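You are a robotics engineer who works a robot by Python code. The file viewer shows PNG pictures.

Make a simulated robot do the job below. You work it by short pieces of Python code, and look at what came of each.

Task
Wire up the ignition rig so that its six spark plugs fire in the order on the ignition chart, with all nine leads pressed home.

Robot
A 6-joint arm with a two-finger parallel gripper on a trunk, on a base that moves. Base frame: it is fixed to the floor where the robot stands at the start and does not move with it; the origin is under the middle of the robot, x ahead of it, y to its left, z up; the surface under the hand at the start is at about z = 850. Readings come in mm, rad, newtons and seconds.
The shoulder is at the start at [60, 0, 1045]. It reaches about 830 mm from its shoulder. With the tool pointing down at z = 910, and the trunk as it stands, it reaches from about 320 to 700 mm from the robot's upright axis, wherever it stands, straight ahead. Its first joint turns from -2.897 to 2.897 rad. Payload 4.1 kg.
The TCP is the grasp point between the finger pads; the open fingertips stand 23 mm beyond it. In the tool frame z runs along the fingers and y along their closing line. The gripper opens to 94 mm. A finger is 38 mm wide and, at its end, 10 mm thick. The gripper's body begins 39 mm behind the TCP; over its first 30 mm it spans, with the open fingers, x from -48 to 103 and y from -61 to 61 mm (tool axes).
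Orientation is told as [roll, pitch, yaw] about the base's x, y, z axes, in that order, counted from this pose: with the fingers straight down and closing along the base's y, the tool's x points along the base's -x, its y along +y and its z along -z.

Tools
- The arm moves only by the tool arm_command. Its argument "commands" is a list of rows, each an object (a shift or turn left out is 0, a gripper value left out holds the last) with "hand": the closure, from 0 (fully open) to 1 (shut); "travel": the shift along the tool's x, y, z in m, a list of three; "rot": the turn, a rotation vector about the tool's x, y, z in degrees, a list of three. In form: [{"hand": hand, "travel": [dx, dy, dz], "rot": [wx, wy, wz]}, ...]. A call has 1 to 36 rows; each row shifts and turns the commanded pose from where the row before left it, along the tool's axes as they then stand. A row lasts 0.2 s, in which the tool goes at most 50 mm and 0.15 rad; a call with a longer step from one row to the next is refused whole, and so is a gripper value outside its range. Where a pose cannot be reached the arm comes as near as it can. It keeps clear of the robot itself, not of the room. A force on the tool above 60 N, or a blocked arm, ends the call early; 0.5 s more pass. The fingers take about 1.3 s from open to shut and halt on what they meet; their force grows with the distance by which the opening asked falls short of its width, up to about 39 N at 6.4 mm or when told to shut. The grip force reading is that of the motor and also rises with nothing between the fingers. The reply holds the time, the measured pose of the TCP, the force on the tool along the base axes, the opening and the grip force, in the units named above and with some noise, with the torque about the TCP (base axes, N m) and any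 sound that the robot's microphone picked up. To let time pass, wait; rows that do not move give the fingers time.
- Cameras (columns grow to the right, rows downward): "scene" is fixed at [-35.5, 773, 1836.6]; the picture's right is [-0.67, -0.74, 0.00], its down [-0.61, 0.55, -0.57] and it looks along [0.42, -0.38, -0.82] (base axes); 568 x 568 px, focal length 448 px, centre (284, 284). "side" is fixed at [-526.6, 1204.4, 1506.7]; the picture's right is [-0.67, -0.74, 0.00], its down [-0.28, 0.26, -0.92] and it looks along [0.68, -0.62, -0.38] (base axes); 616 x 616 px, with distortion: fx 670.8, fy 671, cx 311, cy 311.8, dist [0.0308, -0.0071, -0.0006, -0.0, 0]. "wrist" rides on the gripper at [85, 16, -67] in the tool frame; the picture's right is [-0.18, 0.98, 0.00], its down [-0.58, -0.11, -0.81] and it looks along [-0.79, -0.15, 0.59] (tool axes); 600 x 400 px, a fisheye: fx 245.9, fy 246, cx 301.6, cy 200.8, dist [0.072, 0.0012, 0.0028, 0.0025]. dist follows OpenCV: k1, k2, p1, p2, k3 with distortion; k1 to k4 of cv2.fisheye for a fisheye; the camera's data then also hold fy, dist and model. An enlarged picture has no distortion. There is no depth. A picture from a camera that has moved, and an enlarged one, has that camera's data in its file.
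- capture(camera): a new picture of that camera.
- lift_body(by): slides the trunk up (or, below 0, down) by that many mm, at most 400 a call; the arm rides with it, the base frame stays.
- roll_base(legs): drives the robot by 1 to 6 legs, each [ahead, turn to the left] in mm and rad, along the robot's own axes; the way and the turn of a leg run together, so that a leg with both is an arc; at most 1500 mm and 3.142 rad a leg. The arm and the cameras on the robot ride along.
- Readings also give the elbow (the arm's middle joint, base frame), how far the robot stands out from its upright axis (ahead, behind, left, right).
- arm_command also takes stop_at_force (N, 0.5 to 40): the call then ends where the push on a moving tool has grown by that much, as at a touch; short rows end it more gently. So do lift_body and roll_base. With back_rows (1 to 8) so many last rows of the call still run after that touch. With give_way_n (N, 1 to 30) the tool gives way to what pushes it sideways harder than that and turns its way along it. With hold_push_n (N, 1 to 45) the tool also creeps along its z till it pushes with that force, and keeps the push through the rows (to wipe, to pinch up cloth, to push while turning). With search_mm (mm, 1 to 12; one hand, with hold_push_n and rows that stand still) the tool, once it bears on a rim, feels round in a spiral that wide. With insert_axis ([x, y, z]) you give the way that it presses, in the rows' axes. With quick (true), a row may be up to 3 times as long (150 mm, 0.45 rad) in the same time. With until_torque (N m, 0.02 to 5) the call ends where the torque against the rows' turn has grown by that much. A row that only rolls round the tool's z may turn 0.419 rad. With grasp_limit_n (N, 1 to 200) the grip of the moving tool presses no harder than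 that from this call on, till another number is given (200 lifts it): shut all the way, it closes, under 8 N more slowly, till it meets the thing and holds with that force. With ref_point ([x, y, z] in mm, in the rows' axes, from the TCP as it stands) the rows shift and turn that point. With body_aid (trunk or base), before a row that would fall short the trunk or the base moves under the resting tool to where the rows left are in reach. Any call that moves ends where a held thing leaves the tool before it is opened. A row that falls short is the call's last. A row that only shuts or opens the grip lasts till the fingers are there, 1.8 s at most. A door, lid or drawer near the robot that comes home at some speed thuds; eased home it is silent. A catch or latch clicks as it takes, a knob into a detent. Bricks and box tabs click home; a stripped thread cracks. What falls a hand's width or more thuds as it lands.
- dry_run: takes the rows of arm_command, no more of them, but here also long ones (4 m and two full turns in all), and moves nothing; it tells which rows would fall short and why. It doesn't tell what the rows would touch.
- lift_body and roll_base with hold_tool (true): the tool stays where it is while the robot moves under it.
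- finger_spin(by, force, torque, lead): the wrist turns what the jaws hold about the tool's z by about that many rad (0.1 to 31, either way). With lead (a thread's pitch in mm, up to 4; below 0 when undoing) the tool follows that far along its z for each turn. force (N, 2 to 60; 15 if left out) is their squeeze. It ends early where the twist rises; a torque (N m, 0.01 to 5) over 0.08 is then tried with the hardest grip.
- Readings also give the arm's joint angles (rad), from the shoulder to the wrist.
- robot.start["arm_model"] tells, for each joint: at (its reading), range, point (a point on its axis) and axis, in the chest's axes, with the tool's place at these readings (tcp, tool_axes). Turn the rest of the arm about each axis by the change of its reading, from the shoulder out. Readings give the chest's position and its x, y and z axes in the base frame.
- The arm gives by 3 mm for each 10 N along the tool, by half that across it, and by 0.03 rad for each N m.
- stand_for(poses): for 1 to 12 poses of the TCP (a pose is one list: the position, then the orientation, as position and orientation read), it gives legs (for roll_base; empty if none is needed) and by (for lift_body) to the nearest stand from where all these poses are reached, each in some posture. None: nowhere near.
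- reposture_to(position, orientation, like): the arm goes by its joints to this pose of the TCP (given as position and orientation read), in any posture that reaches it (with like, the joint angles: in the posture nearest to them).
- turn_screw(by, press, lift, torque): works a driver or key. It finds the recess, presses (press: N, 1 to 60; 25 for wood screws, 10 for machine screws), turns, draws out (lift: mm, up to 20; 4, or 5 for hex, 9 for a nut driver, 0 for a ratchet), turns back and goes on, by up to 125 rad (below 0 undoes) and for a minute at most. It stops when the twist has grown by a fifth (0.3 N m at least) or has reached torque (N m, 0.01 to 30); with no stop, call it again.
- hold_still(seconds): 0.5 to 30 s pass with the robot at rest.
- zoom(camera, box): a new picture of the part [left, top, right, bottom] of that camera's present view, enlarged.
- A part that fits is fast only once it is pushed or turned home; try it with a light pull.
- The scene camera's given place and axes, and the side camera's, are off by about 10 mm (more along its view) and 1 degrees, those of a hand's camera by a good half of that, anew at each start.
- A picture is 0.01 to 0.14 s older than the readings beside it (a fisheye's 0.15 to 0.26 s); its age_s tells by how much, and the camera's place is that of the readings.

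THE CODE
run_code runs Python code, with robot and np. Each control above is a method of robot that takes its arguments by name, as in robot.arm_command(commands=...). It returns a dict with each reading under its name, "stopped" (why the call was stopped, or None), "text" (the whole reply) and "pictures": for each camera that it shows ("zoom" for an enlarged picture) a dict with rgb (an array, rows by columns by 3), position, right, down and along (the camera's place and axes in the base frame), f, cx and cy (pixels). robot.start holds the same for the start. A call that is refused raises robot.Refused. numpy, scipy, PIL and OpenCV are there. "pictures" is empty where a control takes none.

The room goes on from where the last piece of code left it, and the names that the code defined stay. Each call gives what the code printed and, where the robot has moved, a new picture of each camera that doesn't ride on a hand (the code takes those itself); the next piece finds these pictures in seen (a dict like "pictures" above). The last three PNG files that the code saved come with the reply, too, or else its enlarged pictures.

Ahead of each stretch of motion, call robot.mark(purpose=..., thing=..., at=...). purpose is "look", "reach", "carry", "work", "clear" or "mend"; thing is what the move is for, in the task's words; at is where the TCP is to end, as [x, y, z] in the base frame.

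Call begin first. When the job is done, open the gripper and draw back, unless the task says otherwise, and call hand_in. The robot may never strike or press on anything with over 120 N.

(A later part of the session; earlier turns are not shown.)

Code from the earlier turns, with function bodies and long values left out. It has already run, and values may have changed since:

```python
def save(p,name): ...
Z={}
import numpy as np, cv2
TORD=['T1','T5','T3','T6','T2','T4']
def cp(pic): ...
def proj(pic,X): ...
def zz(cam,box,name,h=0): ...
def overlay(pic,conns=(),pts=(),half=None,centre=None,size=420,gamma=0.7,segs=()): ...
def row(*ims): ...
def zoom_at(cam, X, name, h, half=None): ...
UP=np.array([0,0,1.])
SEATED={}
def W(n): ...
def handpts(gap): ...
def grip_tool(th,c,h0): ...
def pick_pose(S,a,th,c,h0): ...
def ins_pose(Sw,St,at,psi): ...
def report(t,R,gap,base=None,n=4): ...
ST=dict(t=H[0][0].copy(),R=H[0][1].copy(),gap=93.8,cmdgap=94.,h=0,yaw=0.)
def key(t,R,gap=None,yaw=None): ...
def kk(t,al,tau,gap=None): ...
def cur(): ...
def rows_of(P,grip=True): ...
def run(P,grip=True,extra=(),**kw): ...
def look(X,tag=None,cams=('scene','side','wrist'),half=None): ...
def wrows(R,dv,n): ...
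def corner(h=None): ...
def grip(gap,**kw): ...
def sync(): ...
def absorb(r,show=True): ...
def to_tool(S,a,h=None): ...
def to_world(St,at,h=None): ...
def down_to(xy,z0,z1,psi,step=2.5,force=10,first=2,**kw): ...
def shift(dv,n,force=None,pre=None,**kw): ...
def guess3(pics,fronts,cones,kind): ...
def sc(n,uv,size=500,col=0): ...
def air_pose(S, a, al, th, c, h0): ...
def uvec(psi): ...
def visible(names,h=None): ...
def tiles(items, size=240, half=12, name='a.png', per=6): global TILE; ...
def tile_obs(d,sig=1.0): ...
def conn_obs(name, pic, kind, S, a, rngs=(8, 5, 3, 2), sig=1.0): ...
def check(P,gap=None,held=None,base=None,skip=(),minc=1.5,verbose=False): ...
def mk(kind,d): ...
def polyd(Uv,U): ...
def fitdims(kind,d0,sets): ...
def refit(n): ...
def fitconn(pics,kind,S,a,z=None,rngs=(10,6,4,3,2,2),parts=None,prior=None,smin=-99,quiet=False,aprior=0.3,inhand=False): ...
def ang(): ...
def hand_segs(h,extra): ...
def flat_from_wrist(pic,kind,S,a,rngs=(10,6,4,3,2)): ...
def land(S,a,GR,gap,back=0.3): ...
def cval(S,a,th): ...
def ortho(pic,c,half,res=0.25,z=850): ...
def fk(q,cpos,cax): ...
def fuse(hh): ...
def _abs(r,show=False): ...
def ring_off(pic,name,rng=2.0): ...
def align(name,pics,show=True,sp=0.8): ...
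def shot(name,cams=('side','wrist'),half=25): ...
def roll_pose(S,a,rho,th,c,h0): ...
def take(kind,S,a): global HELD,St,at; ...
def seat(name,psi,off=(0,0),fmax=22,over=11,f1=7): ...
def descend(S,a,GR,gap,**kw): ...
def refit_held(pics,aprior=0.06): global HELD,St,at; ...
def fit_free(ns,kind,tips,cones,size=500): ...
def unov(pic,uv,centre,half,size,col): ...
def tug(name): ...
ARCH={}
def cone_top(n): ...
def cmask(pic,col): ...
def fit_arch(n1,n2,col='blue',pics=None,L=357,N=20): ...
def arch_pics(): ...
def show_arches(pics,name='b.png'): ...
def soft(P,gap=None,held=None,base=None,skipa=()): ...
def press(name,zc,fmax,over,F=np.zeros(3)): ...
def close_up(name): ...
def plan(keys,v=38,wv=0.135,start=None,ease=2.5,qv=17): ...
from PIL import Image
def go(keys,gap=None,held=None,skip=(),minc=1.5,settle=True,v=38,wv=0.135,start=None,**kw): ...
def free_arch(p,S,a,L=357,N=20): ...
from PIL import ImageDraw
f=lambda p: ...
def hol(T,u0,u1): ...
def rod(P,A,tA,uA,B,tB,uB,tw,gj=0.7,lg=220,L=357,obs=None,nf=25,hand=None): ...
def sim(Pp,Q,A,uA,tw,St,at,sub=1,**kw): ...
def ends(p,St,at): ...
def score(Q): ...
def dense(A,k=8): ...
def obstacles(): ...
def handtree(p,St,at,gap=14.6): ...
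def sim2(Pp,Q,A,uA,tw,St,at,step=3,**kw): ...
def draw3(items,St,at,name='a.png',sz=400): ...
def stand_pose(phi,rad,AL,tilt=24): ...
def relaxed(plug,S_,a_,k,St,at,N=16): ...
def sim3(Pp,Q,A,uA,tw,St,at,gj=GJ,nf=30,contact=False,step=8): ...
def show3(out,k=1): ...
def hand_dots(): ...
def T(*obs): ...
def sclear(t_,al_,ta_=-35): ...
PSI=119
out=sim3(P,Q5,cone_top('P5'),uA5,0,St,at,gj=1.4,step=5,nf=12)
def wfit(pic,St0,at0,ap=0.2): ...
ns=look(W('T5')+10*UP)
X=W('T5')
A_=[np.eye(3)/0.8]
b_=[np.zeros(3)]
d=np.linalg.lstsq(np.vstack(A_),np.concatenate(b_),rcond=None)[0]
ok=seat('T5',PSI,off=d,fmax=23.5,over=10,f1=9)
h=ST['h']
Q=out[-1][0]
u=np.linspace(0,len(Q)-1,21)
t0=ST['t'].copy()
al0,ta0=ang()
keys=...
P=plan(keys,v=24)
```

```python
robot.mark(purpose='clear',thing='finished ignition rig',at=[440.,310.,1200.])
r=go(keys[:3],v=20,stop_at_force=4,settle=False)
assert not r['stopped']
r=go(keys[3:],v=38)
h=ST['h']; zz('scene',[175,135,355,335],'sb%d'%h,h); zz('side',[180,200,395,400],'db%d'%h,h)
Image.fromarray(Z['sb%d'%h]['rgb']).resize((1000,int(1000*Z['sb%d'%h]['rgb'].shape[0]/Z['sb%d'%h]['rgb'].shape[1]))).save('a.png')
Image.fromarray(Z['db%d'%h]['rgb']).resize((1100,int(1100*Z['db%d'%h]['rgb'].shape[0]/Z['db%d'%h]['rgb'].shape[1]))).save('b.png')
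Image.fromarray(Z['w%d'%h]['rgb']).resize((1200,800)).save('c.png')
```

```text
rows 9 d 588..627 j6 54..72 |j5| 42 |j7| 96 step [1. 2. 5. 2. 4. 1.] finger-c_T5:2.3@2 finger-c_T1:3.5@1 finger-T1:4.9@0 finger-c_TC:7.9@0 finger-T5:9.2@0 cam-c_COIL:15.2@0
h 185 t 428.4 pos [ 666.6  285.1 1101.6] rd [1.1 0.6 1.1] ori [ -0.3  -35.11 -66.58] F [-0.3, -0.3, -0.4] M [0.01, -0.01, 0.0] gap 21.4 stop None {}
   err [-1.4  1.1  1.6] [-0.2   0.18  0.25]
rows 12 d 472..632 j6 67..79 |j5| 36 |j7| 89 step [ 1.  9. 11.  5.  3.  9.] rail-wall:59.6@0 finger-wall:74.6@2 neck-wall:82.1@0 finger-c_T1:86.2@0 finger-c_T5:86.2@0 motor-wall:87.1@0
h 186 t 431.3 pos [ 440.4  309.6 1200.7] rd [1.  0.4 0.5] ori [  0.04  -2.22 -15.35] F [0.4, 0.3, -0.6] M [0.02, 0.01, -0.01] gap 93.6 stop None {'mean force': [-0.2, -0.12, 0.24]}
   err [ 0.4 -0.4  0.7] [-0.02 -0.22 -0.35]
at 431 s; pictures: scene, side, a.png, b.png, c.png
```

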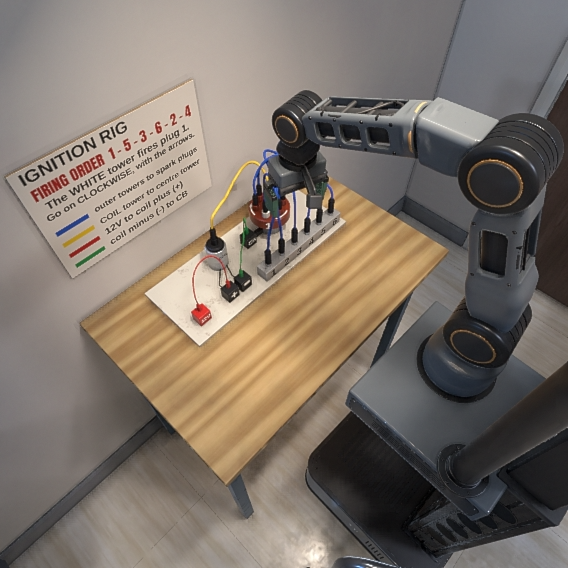

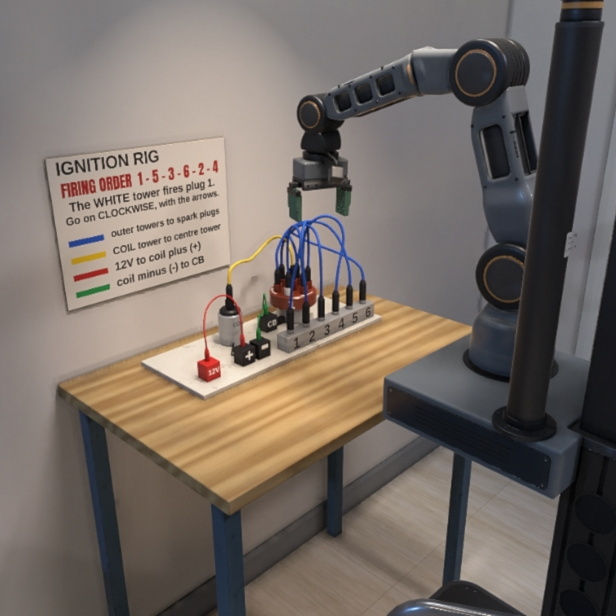

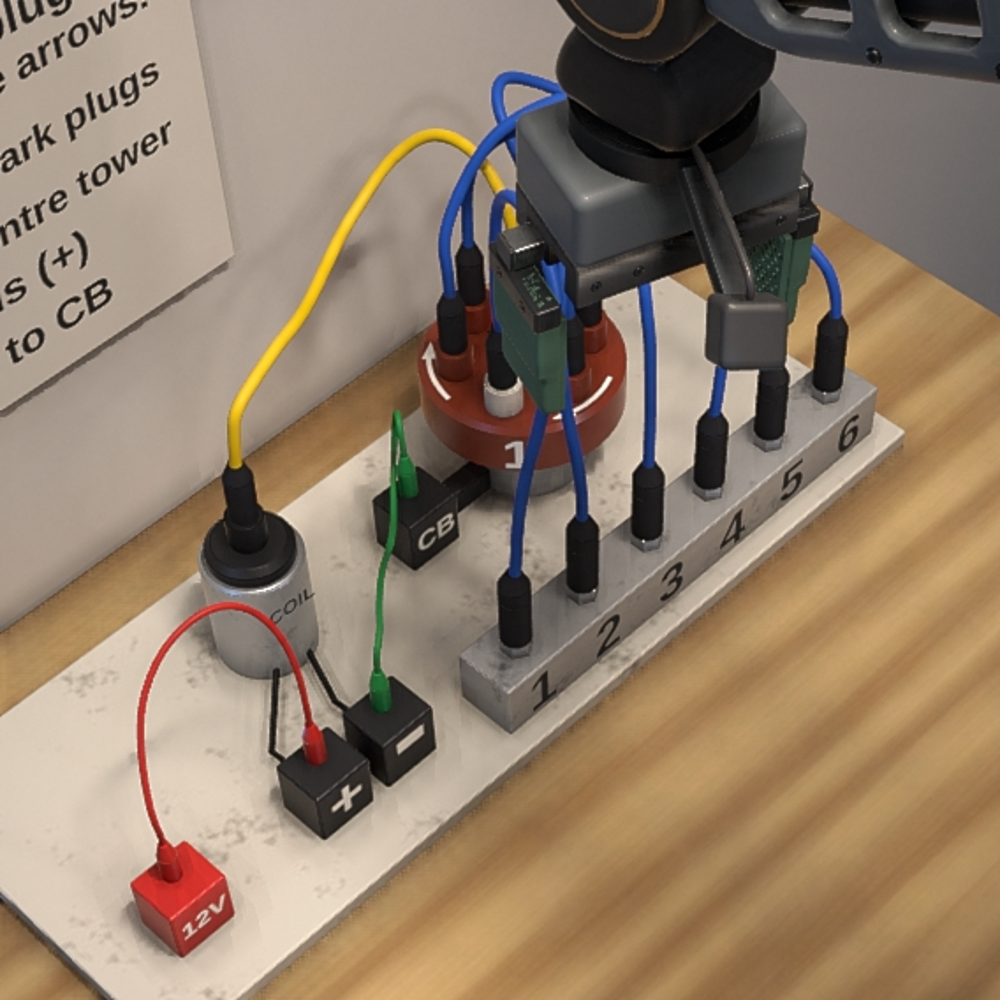

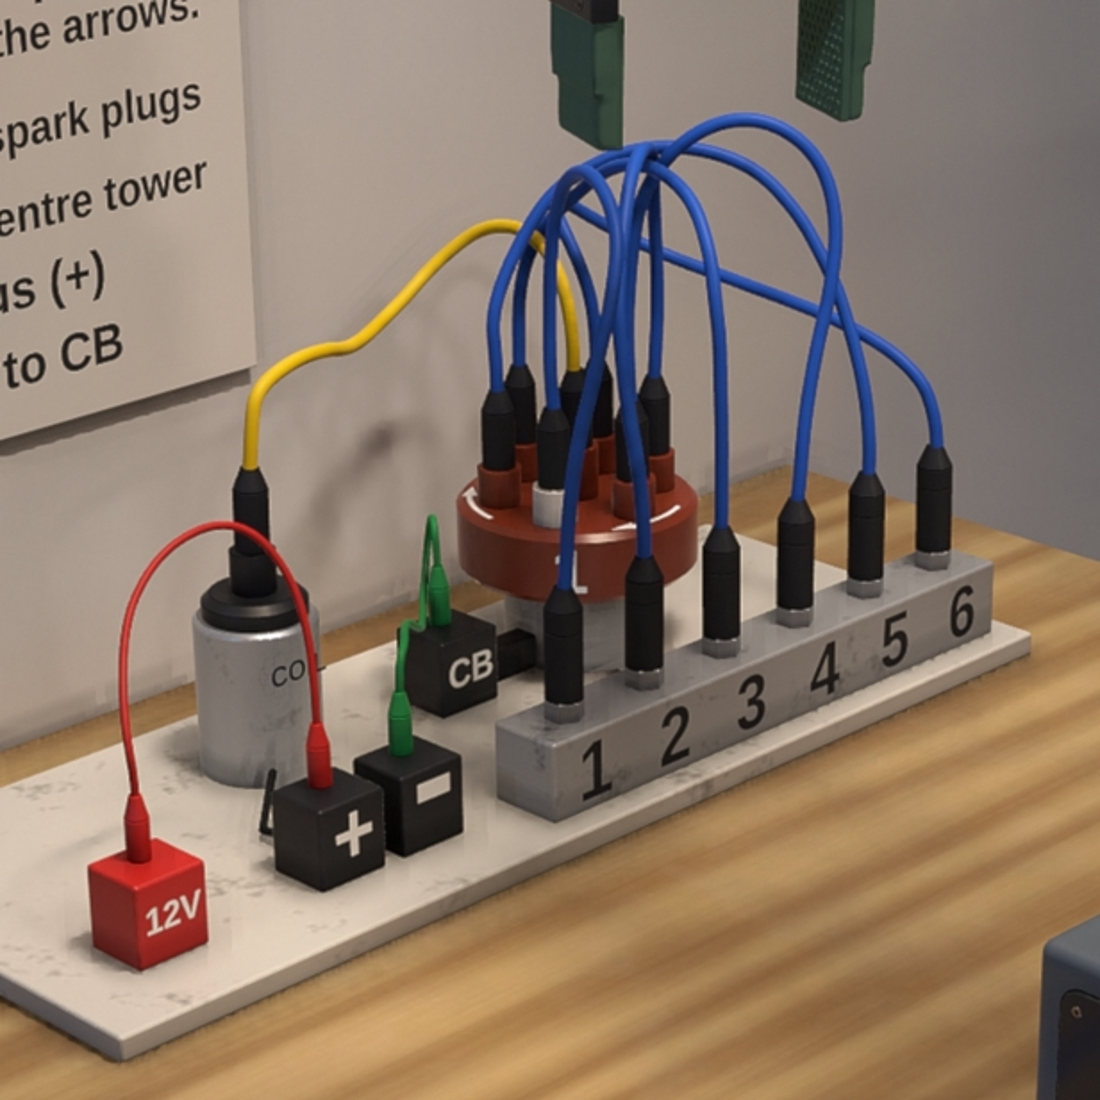

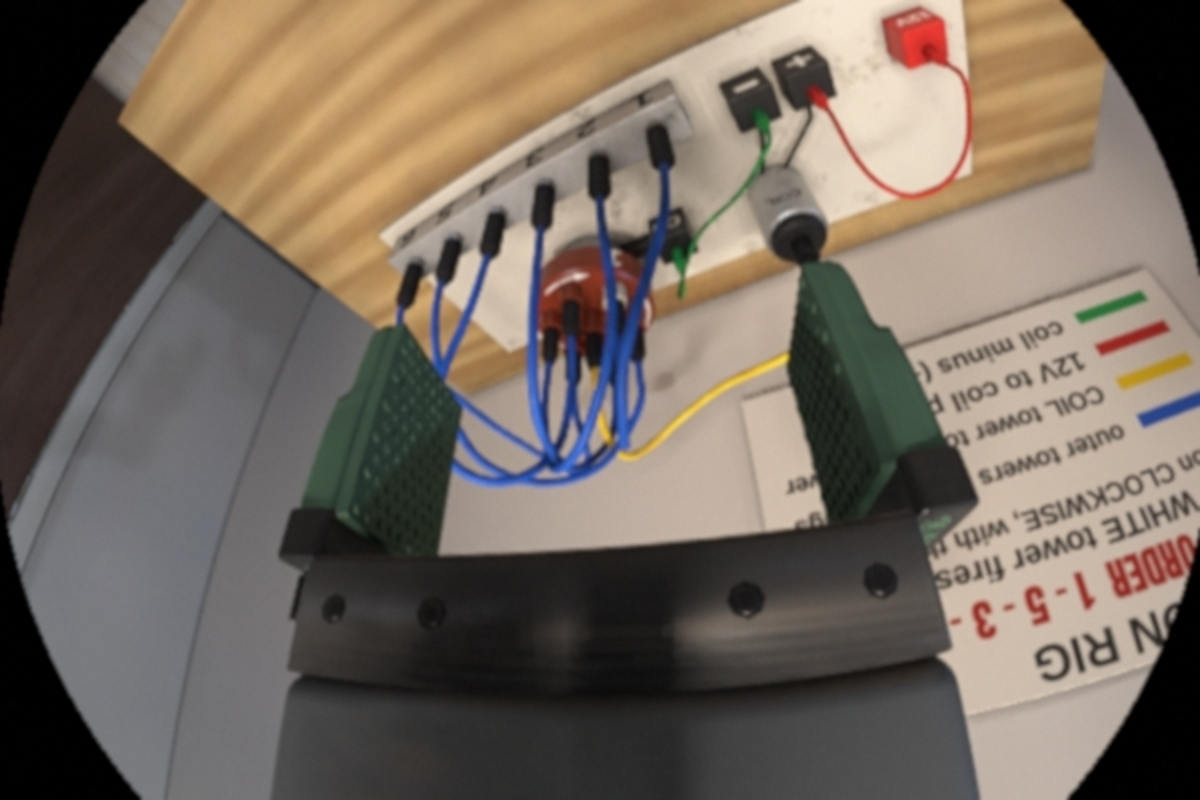

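```python
r=robot.hold_still(seconds=2); absorb(r); h=ST['h']
names=['P1','P2','P3','P4','P5','P6','T1','T5','T3','T6','T2','T4','TC','COIL','V12','PLUS','MINUS','CB']; print(sorted(SEATED)==sorted(names))
tl=[]
for n in names:
    k=SEATED[n]; S_=W(n)-(29.2 if k=='boot' else 0)*UP; c=S_+(22 if k=='boot' else 16)*UP
    zoom_at('side',c,'fin'+n,h,26); im=overlay('fin'+n,[(k,S_,-UP)],centre=c,half=32,size=260,gamma=0.6)
    im=Image.fromarray(np.array(im)); ImageDraw.Draw(im).text((5,5),n,fill='yellow'); tl.append(np.array(im))
Image.fromarray(np.vstack([np.hstack(tl[i:i+6]) for i in (0,6,12)])).save('a.png')
zoom_at('wrist',W('TC')+10*UP,'finw',h,70); save(overlay('finw',[(SEATED[n],W(n),-UP) for n in TORD+['TC']],size=800,gamma=0.6),'b.png')
zz('scene',[0,70,225,285],'chart',h); save(overlay('chart',[],size=600),'c.png')
print({n:int(np.degrees(np.arctan2(*(W(n)-W('TC'))[1::-1]))) for n in ['T1','T5','T3','T6','T2','T4']})
```

```text
h 187 t 433.3 pos [ 440.6  309.6 1200.8] rd [1.  0.4 0.4] ori [  0.01  -2.24 -15.4 ] F [0.7, 0.1, 0.5] M [0.01, -0.02, -0.02] gap 93.6 stop None {'mean force': [0.05, -0.16, -0.16]}
True
{'T1': 124, 'T5': 64, 'T3': 4, 'T6': -55, 'T2': -115, 'T4': -175}
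at 433 s; pictures: scene, side, a.png, b.png, c.png
```

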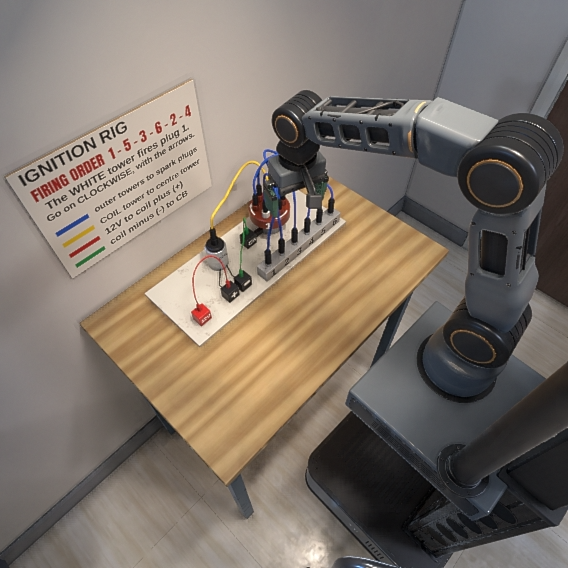

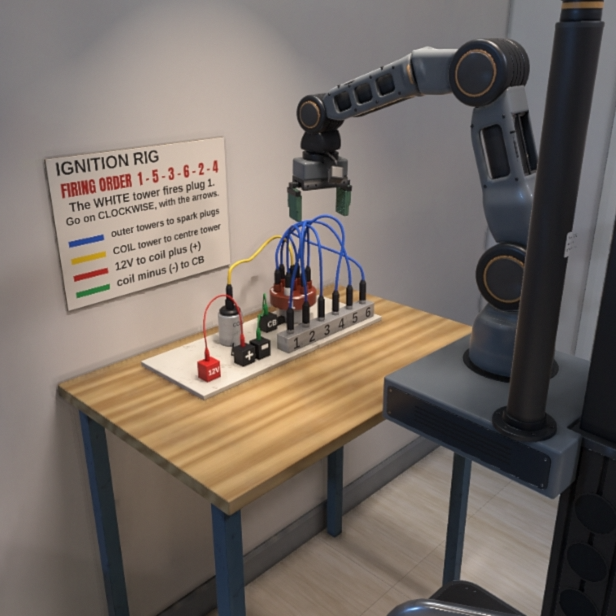

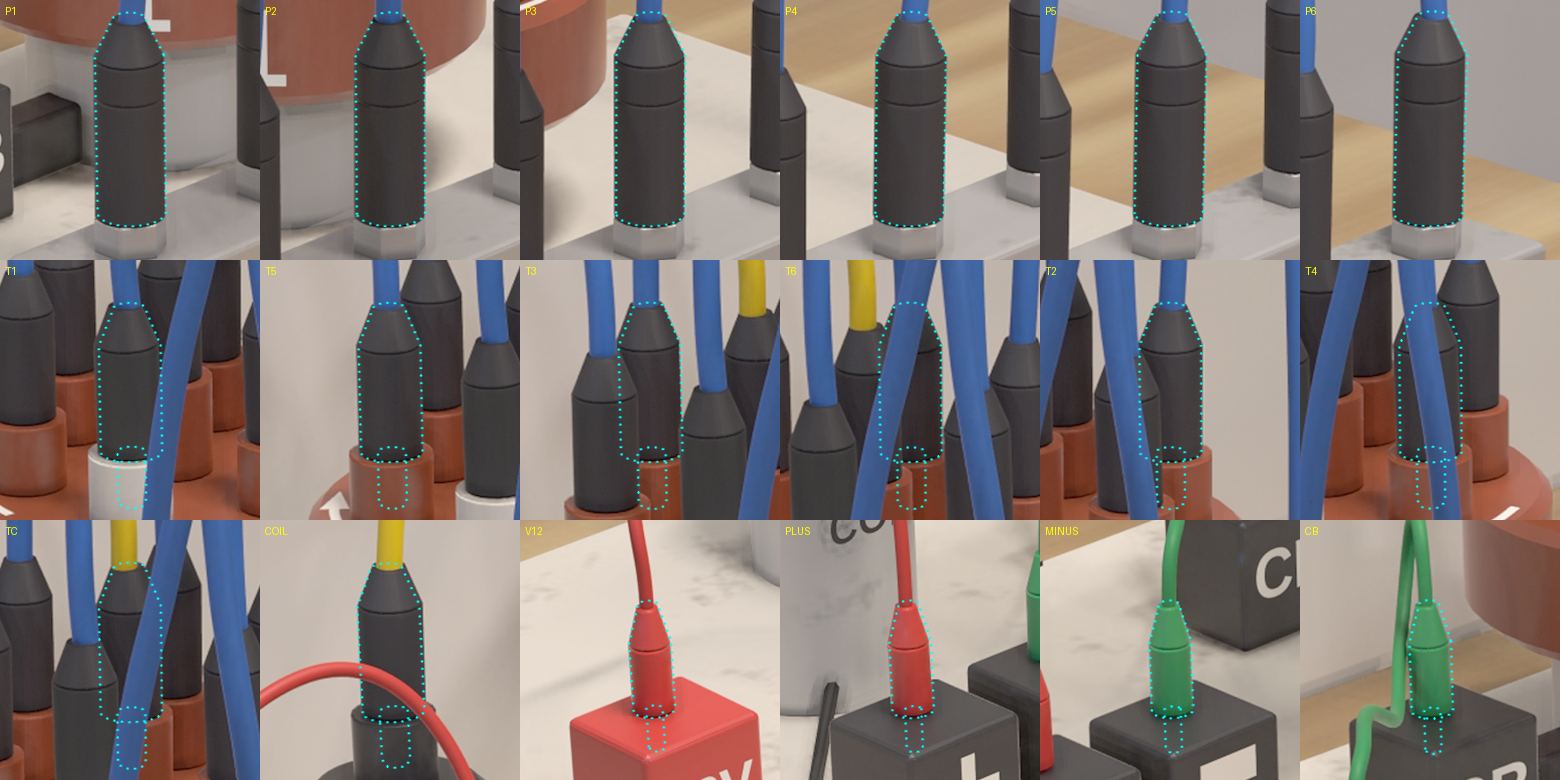

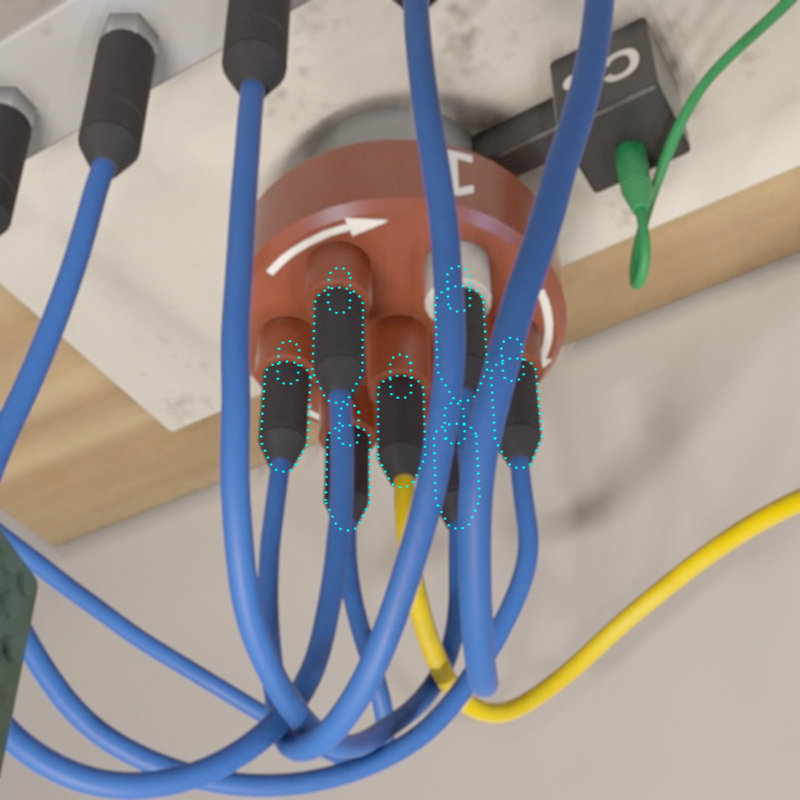

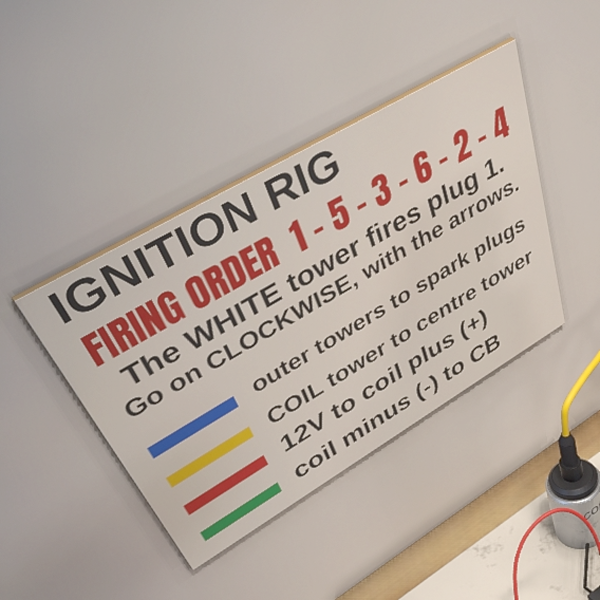

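Request:
hand_in()

```text
Handed in.
```

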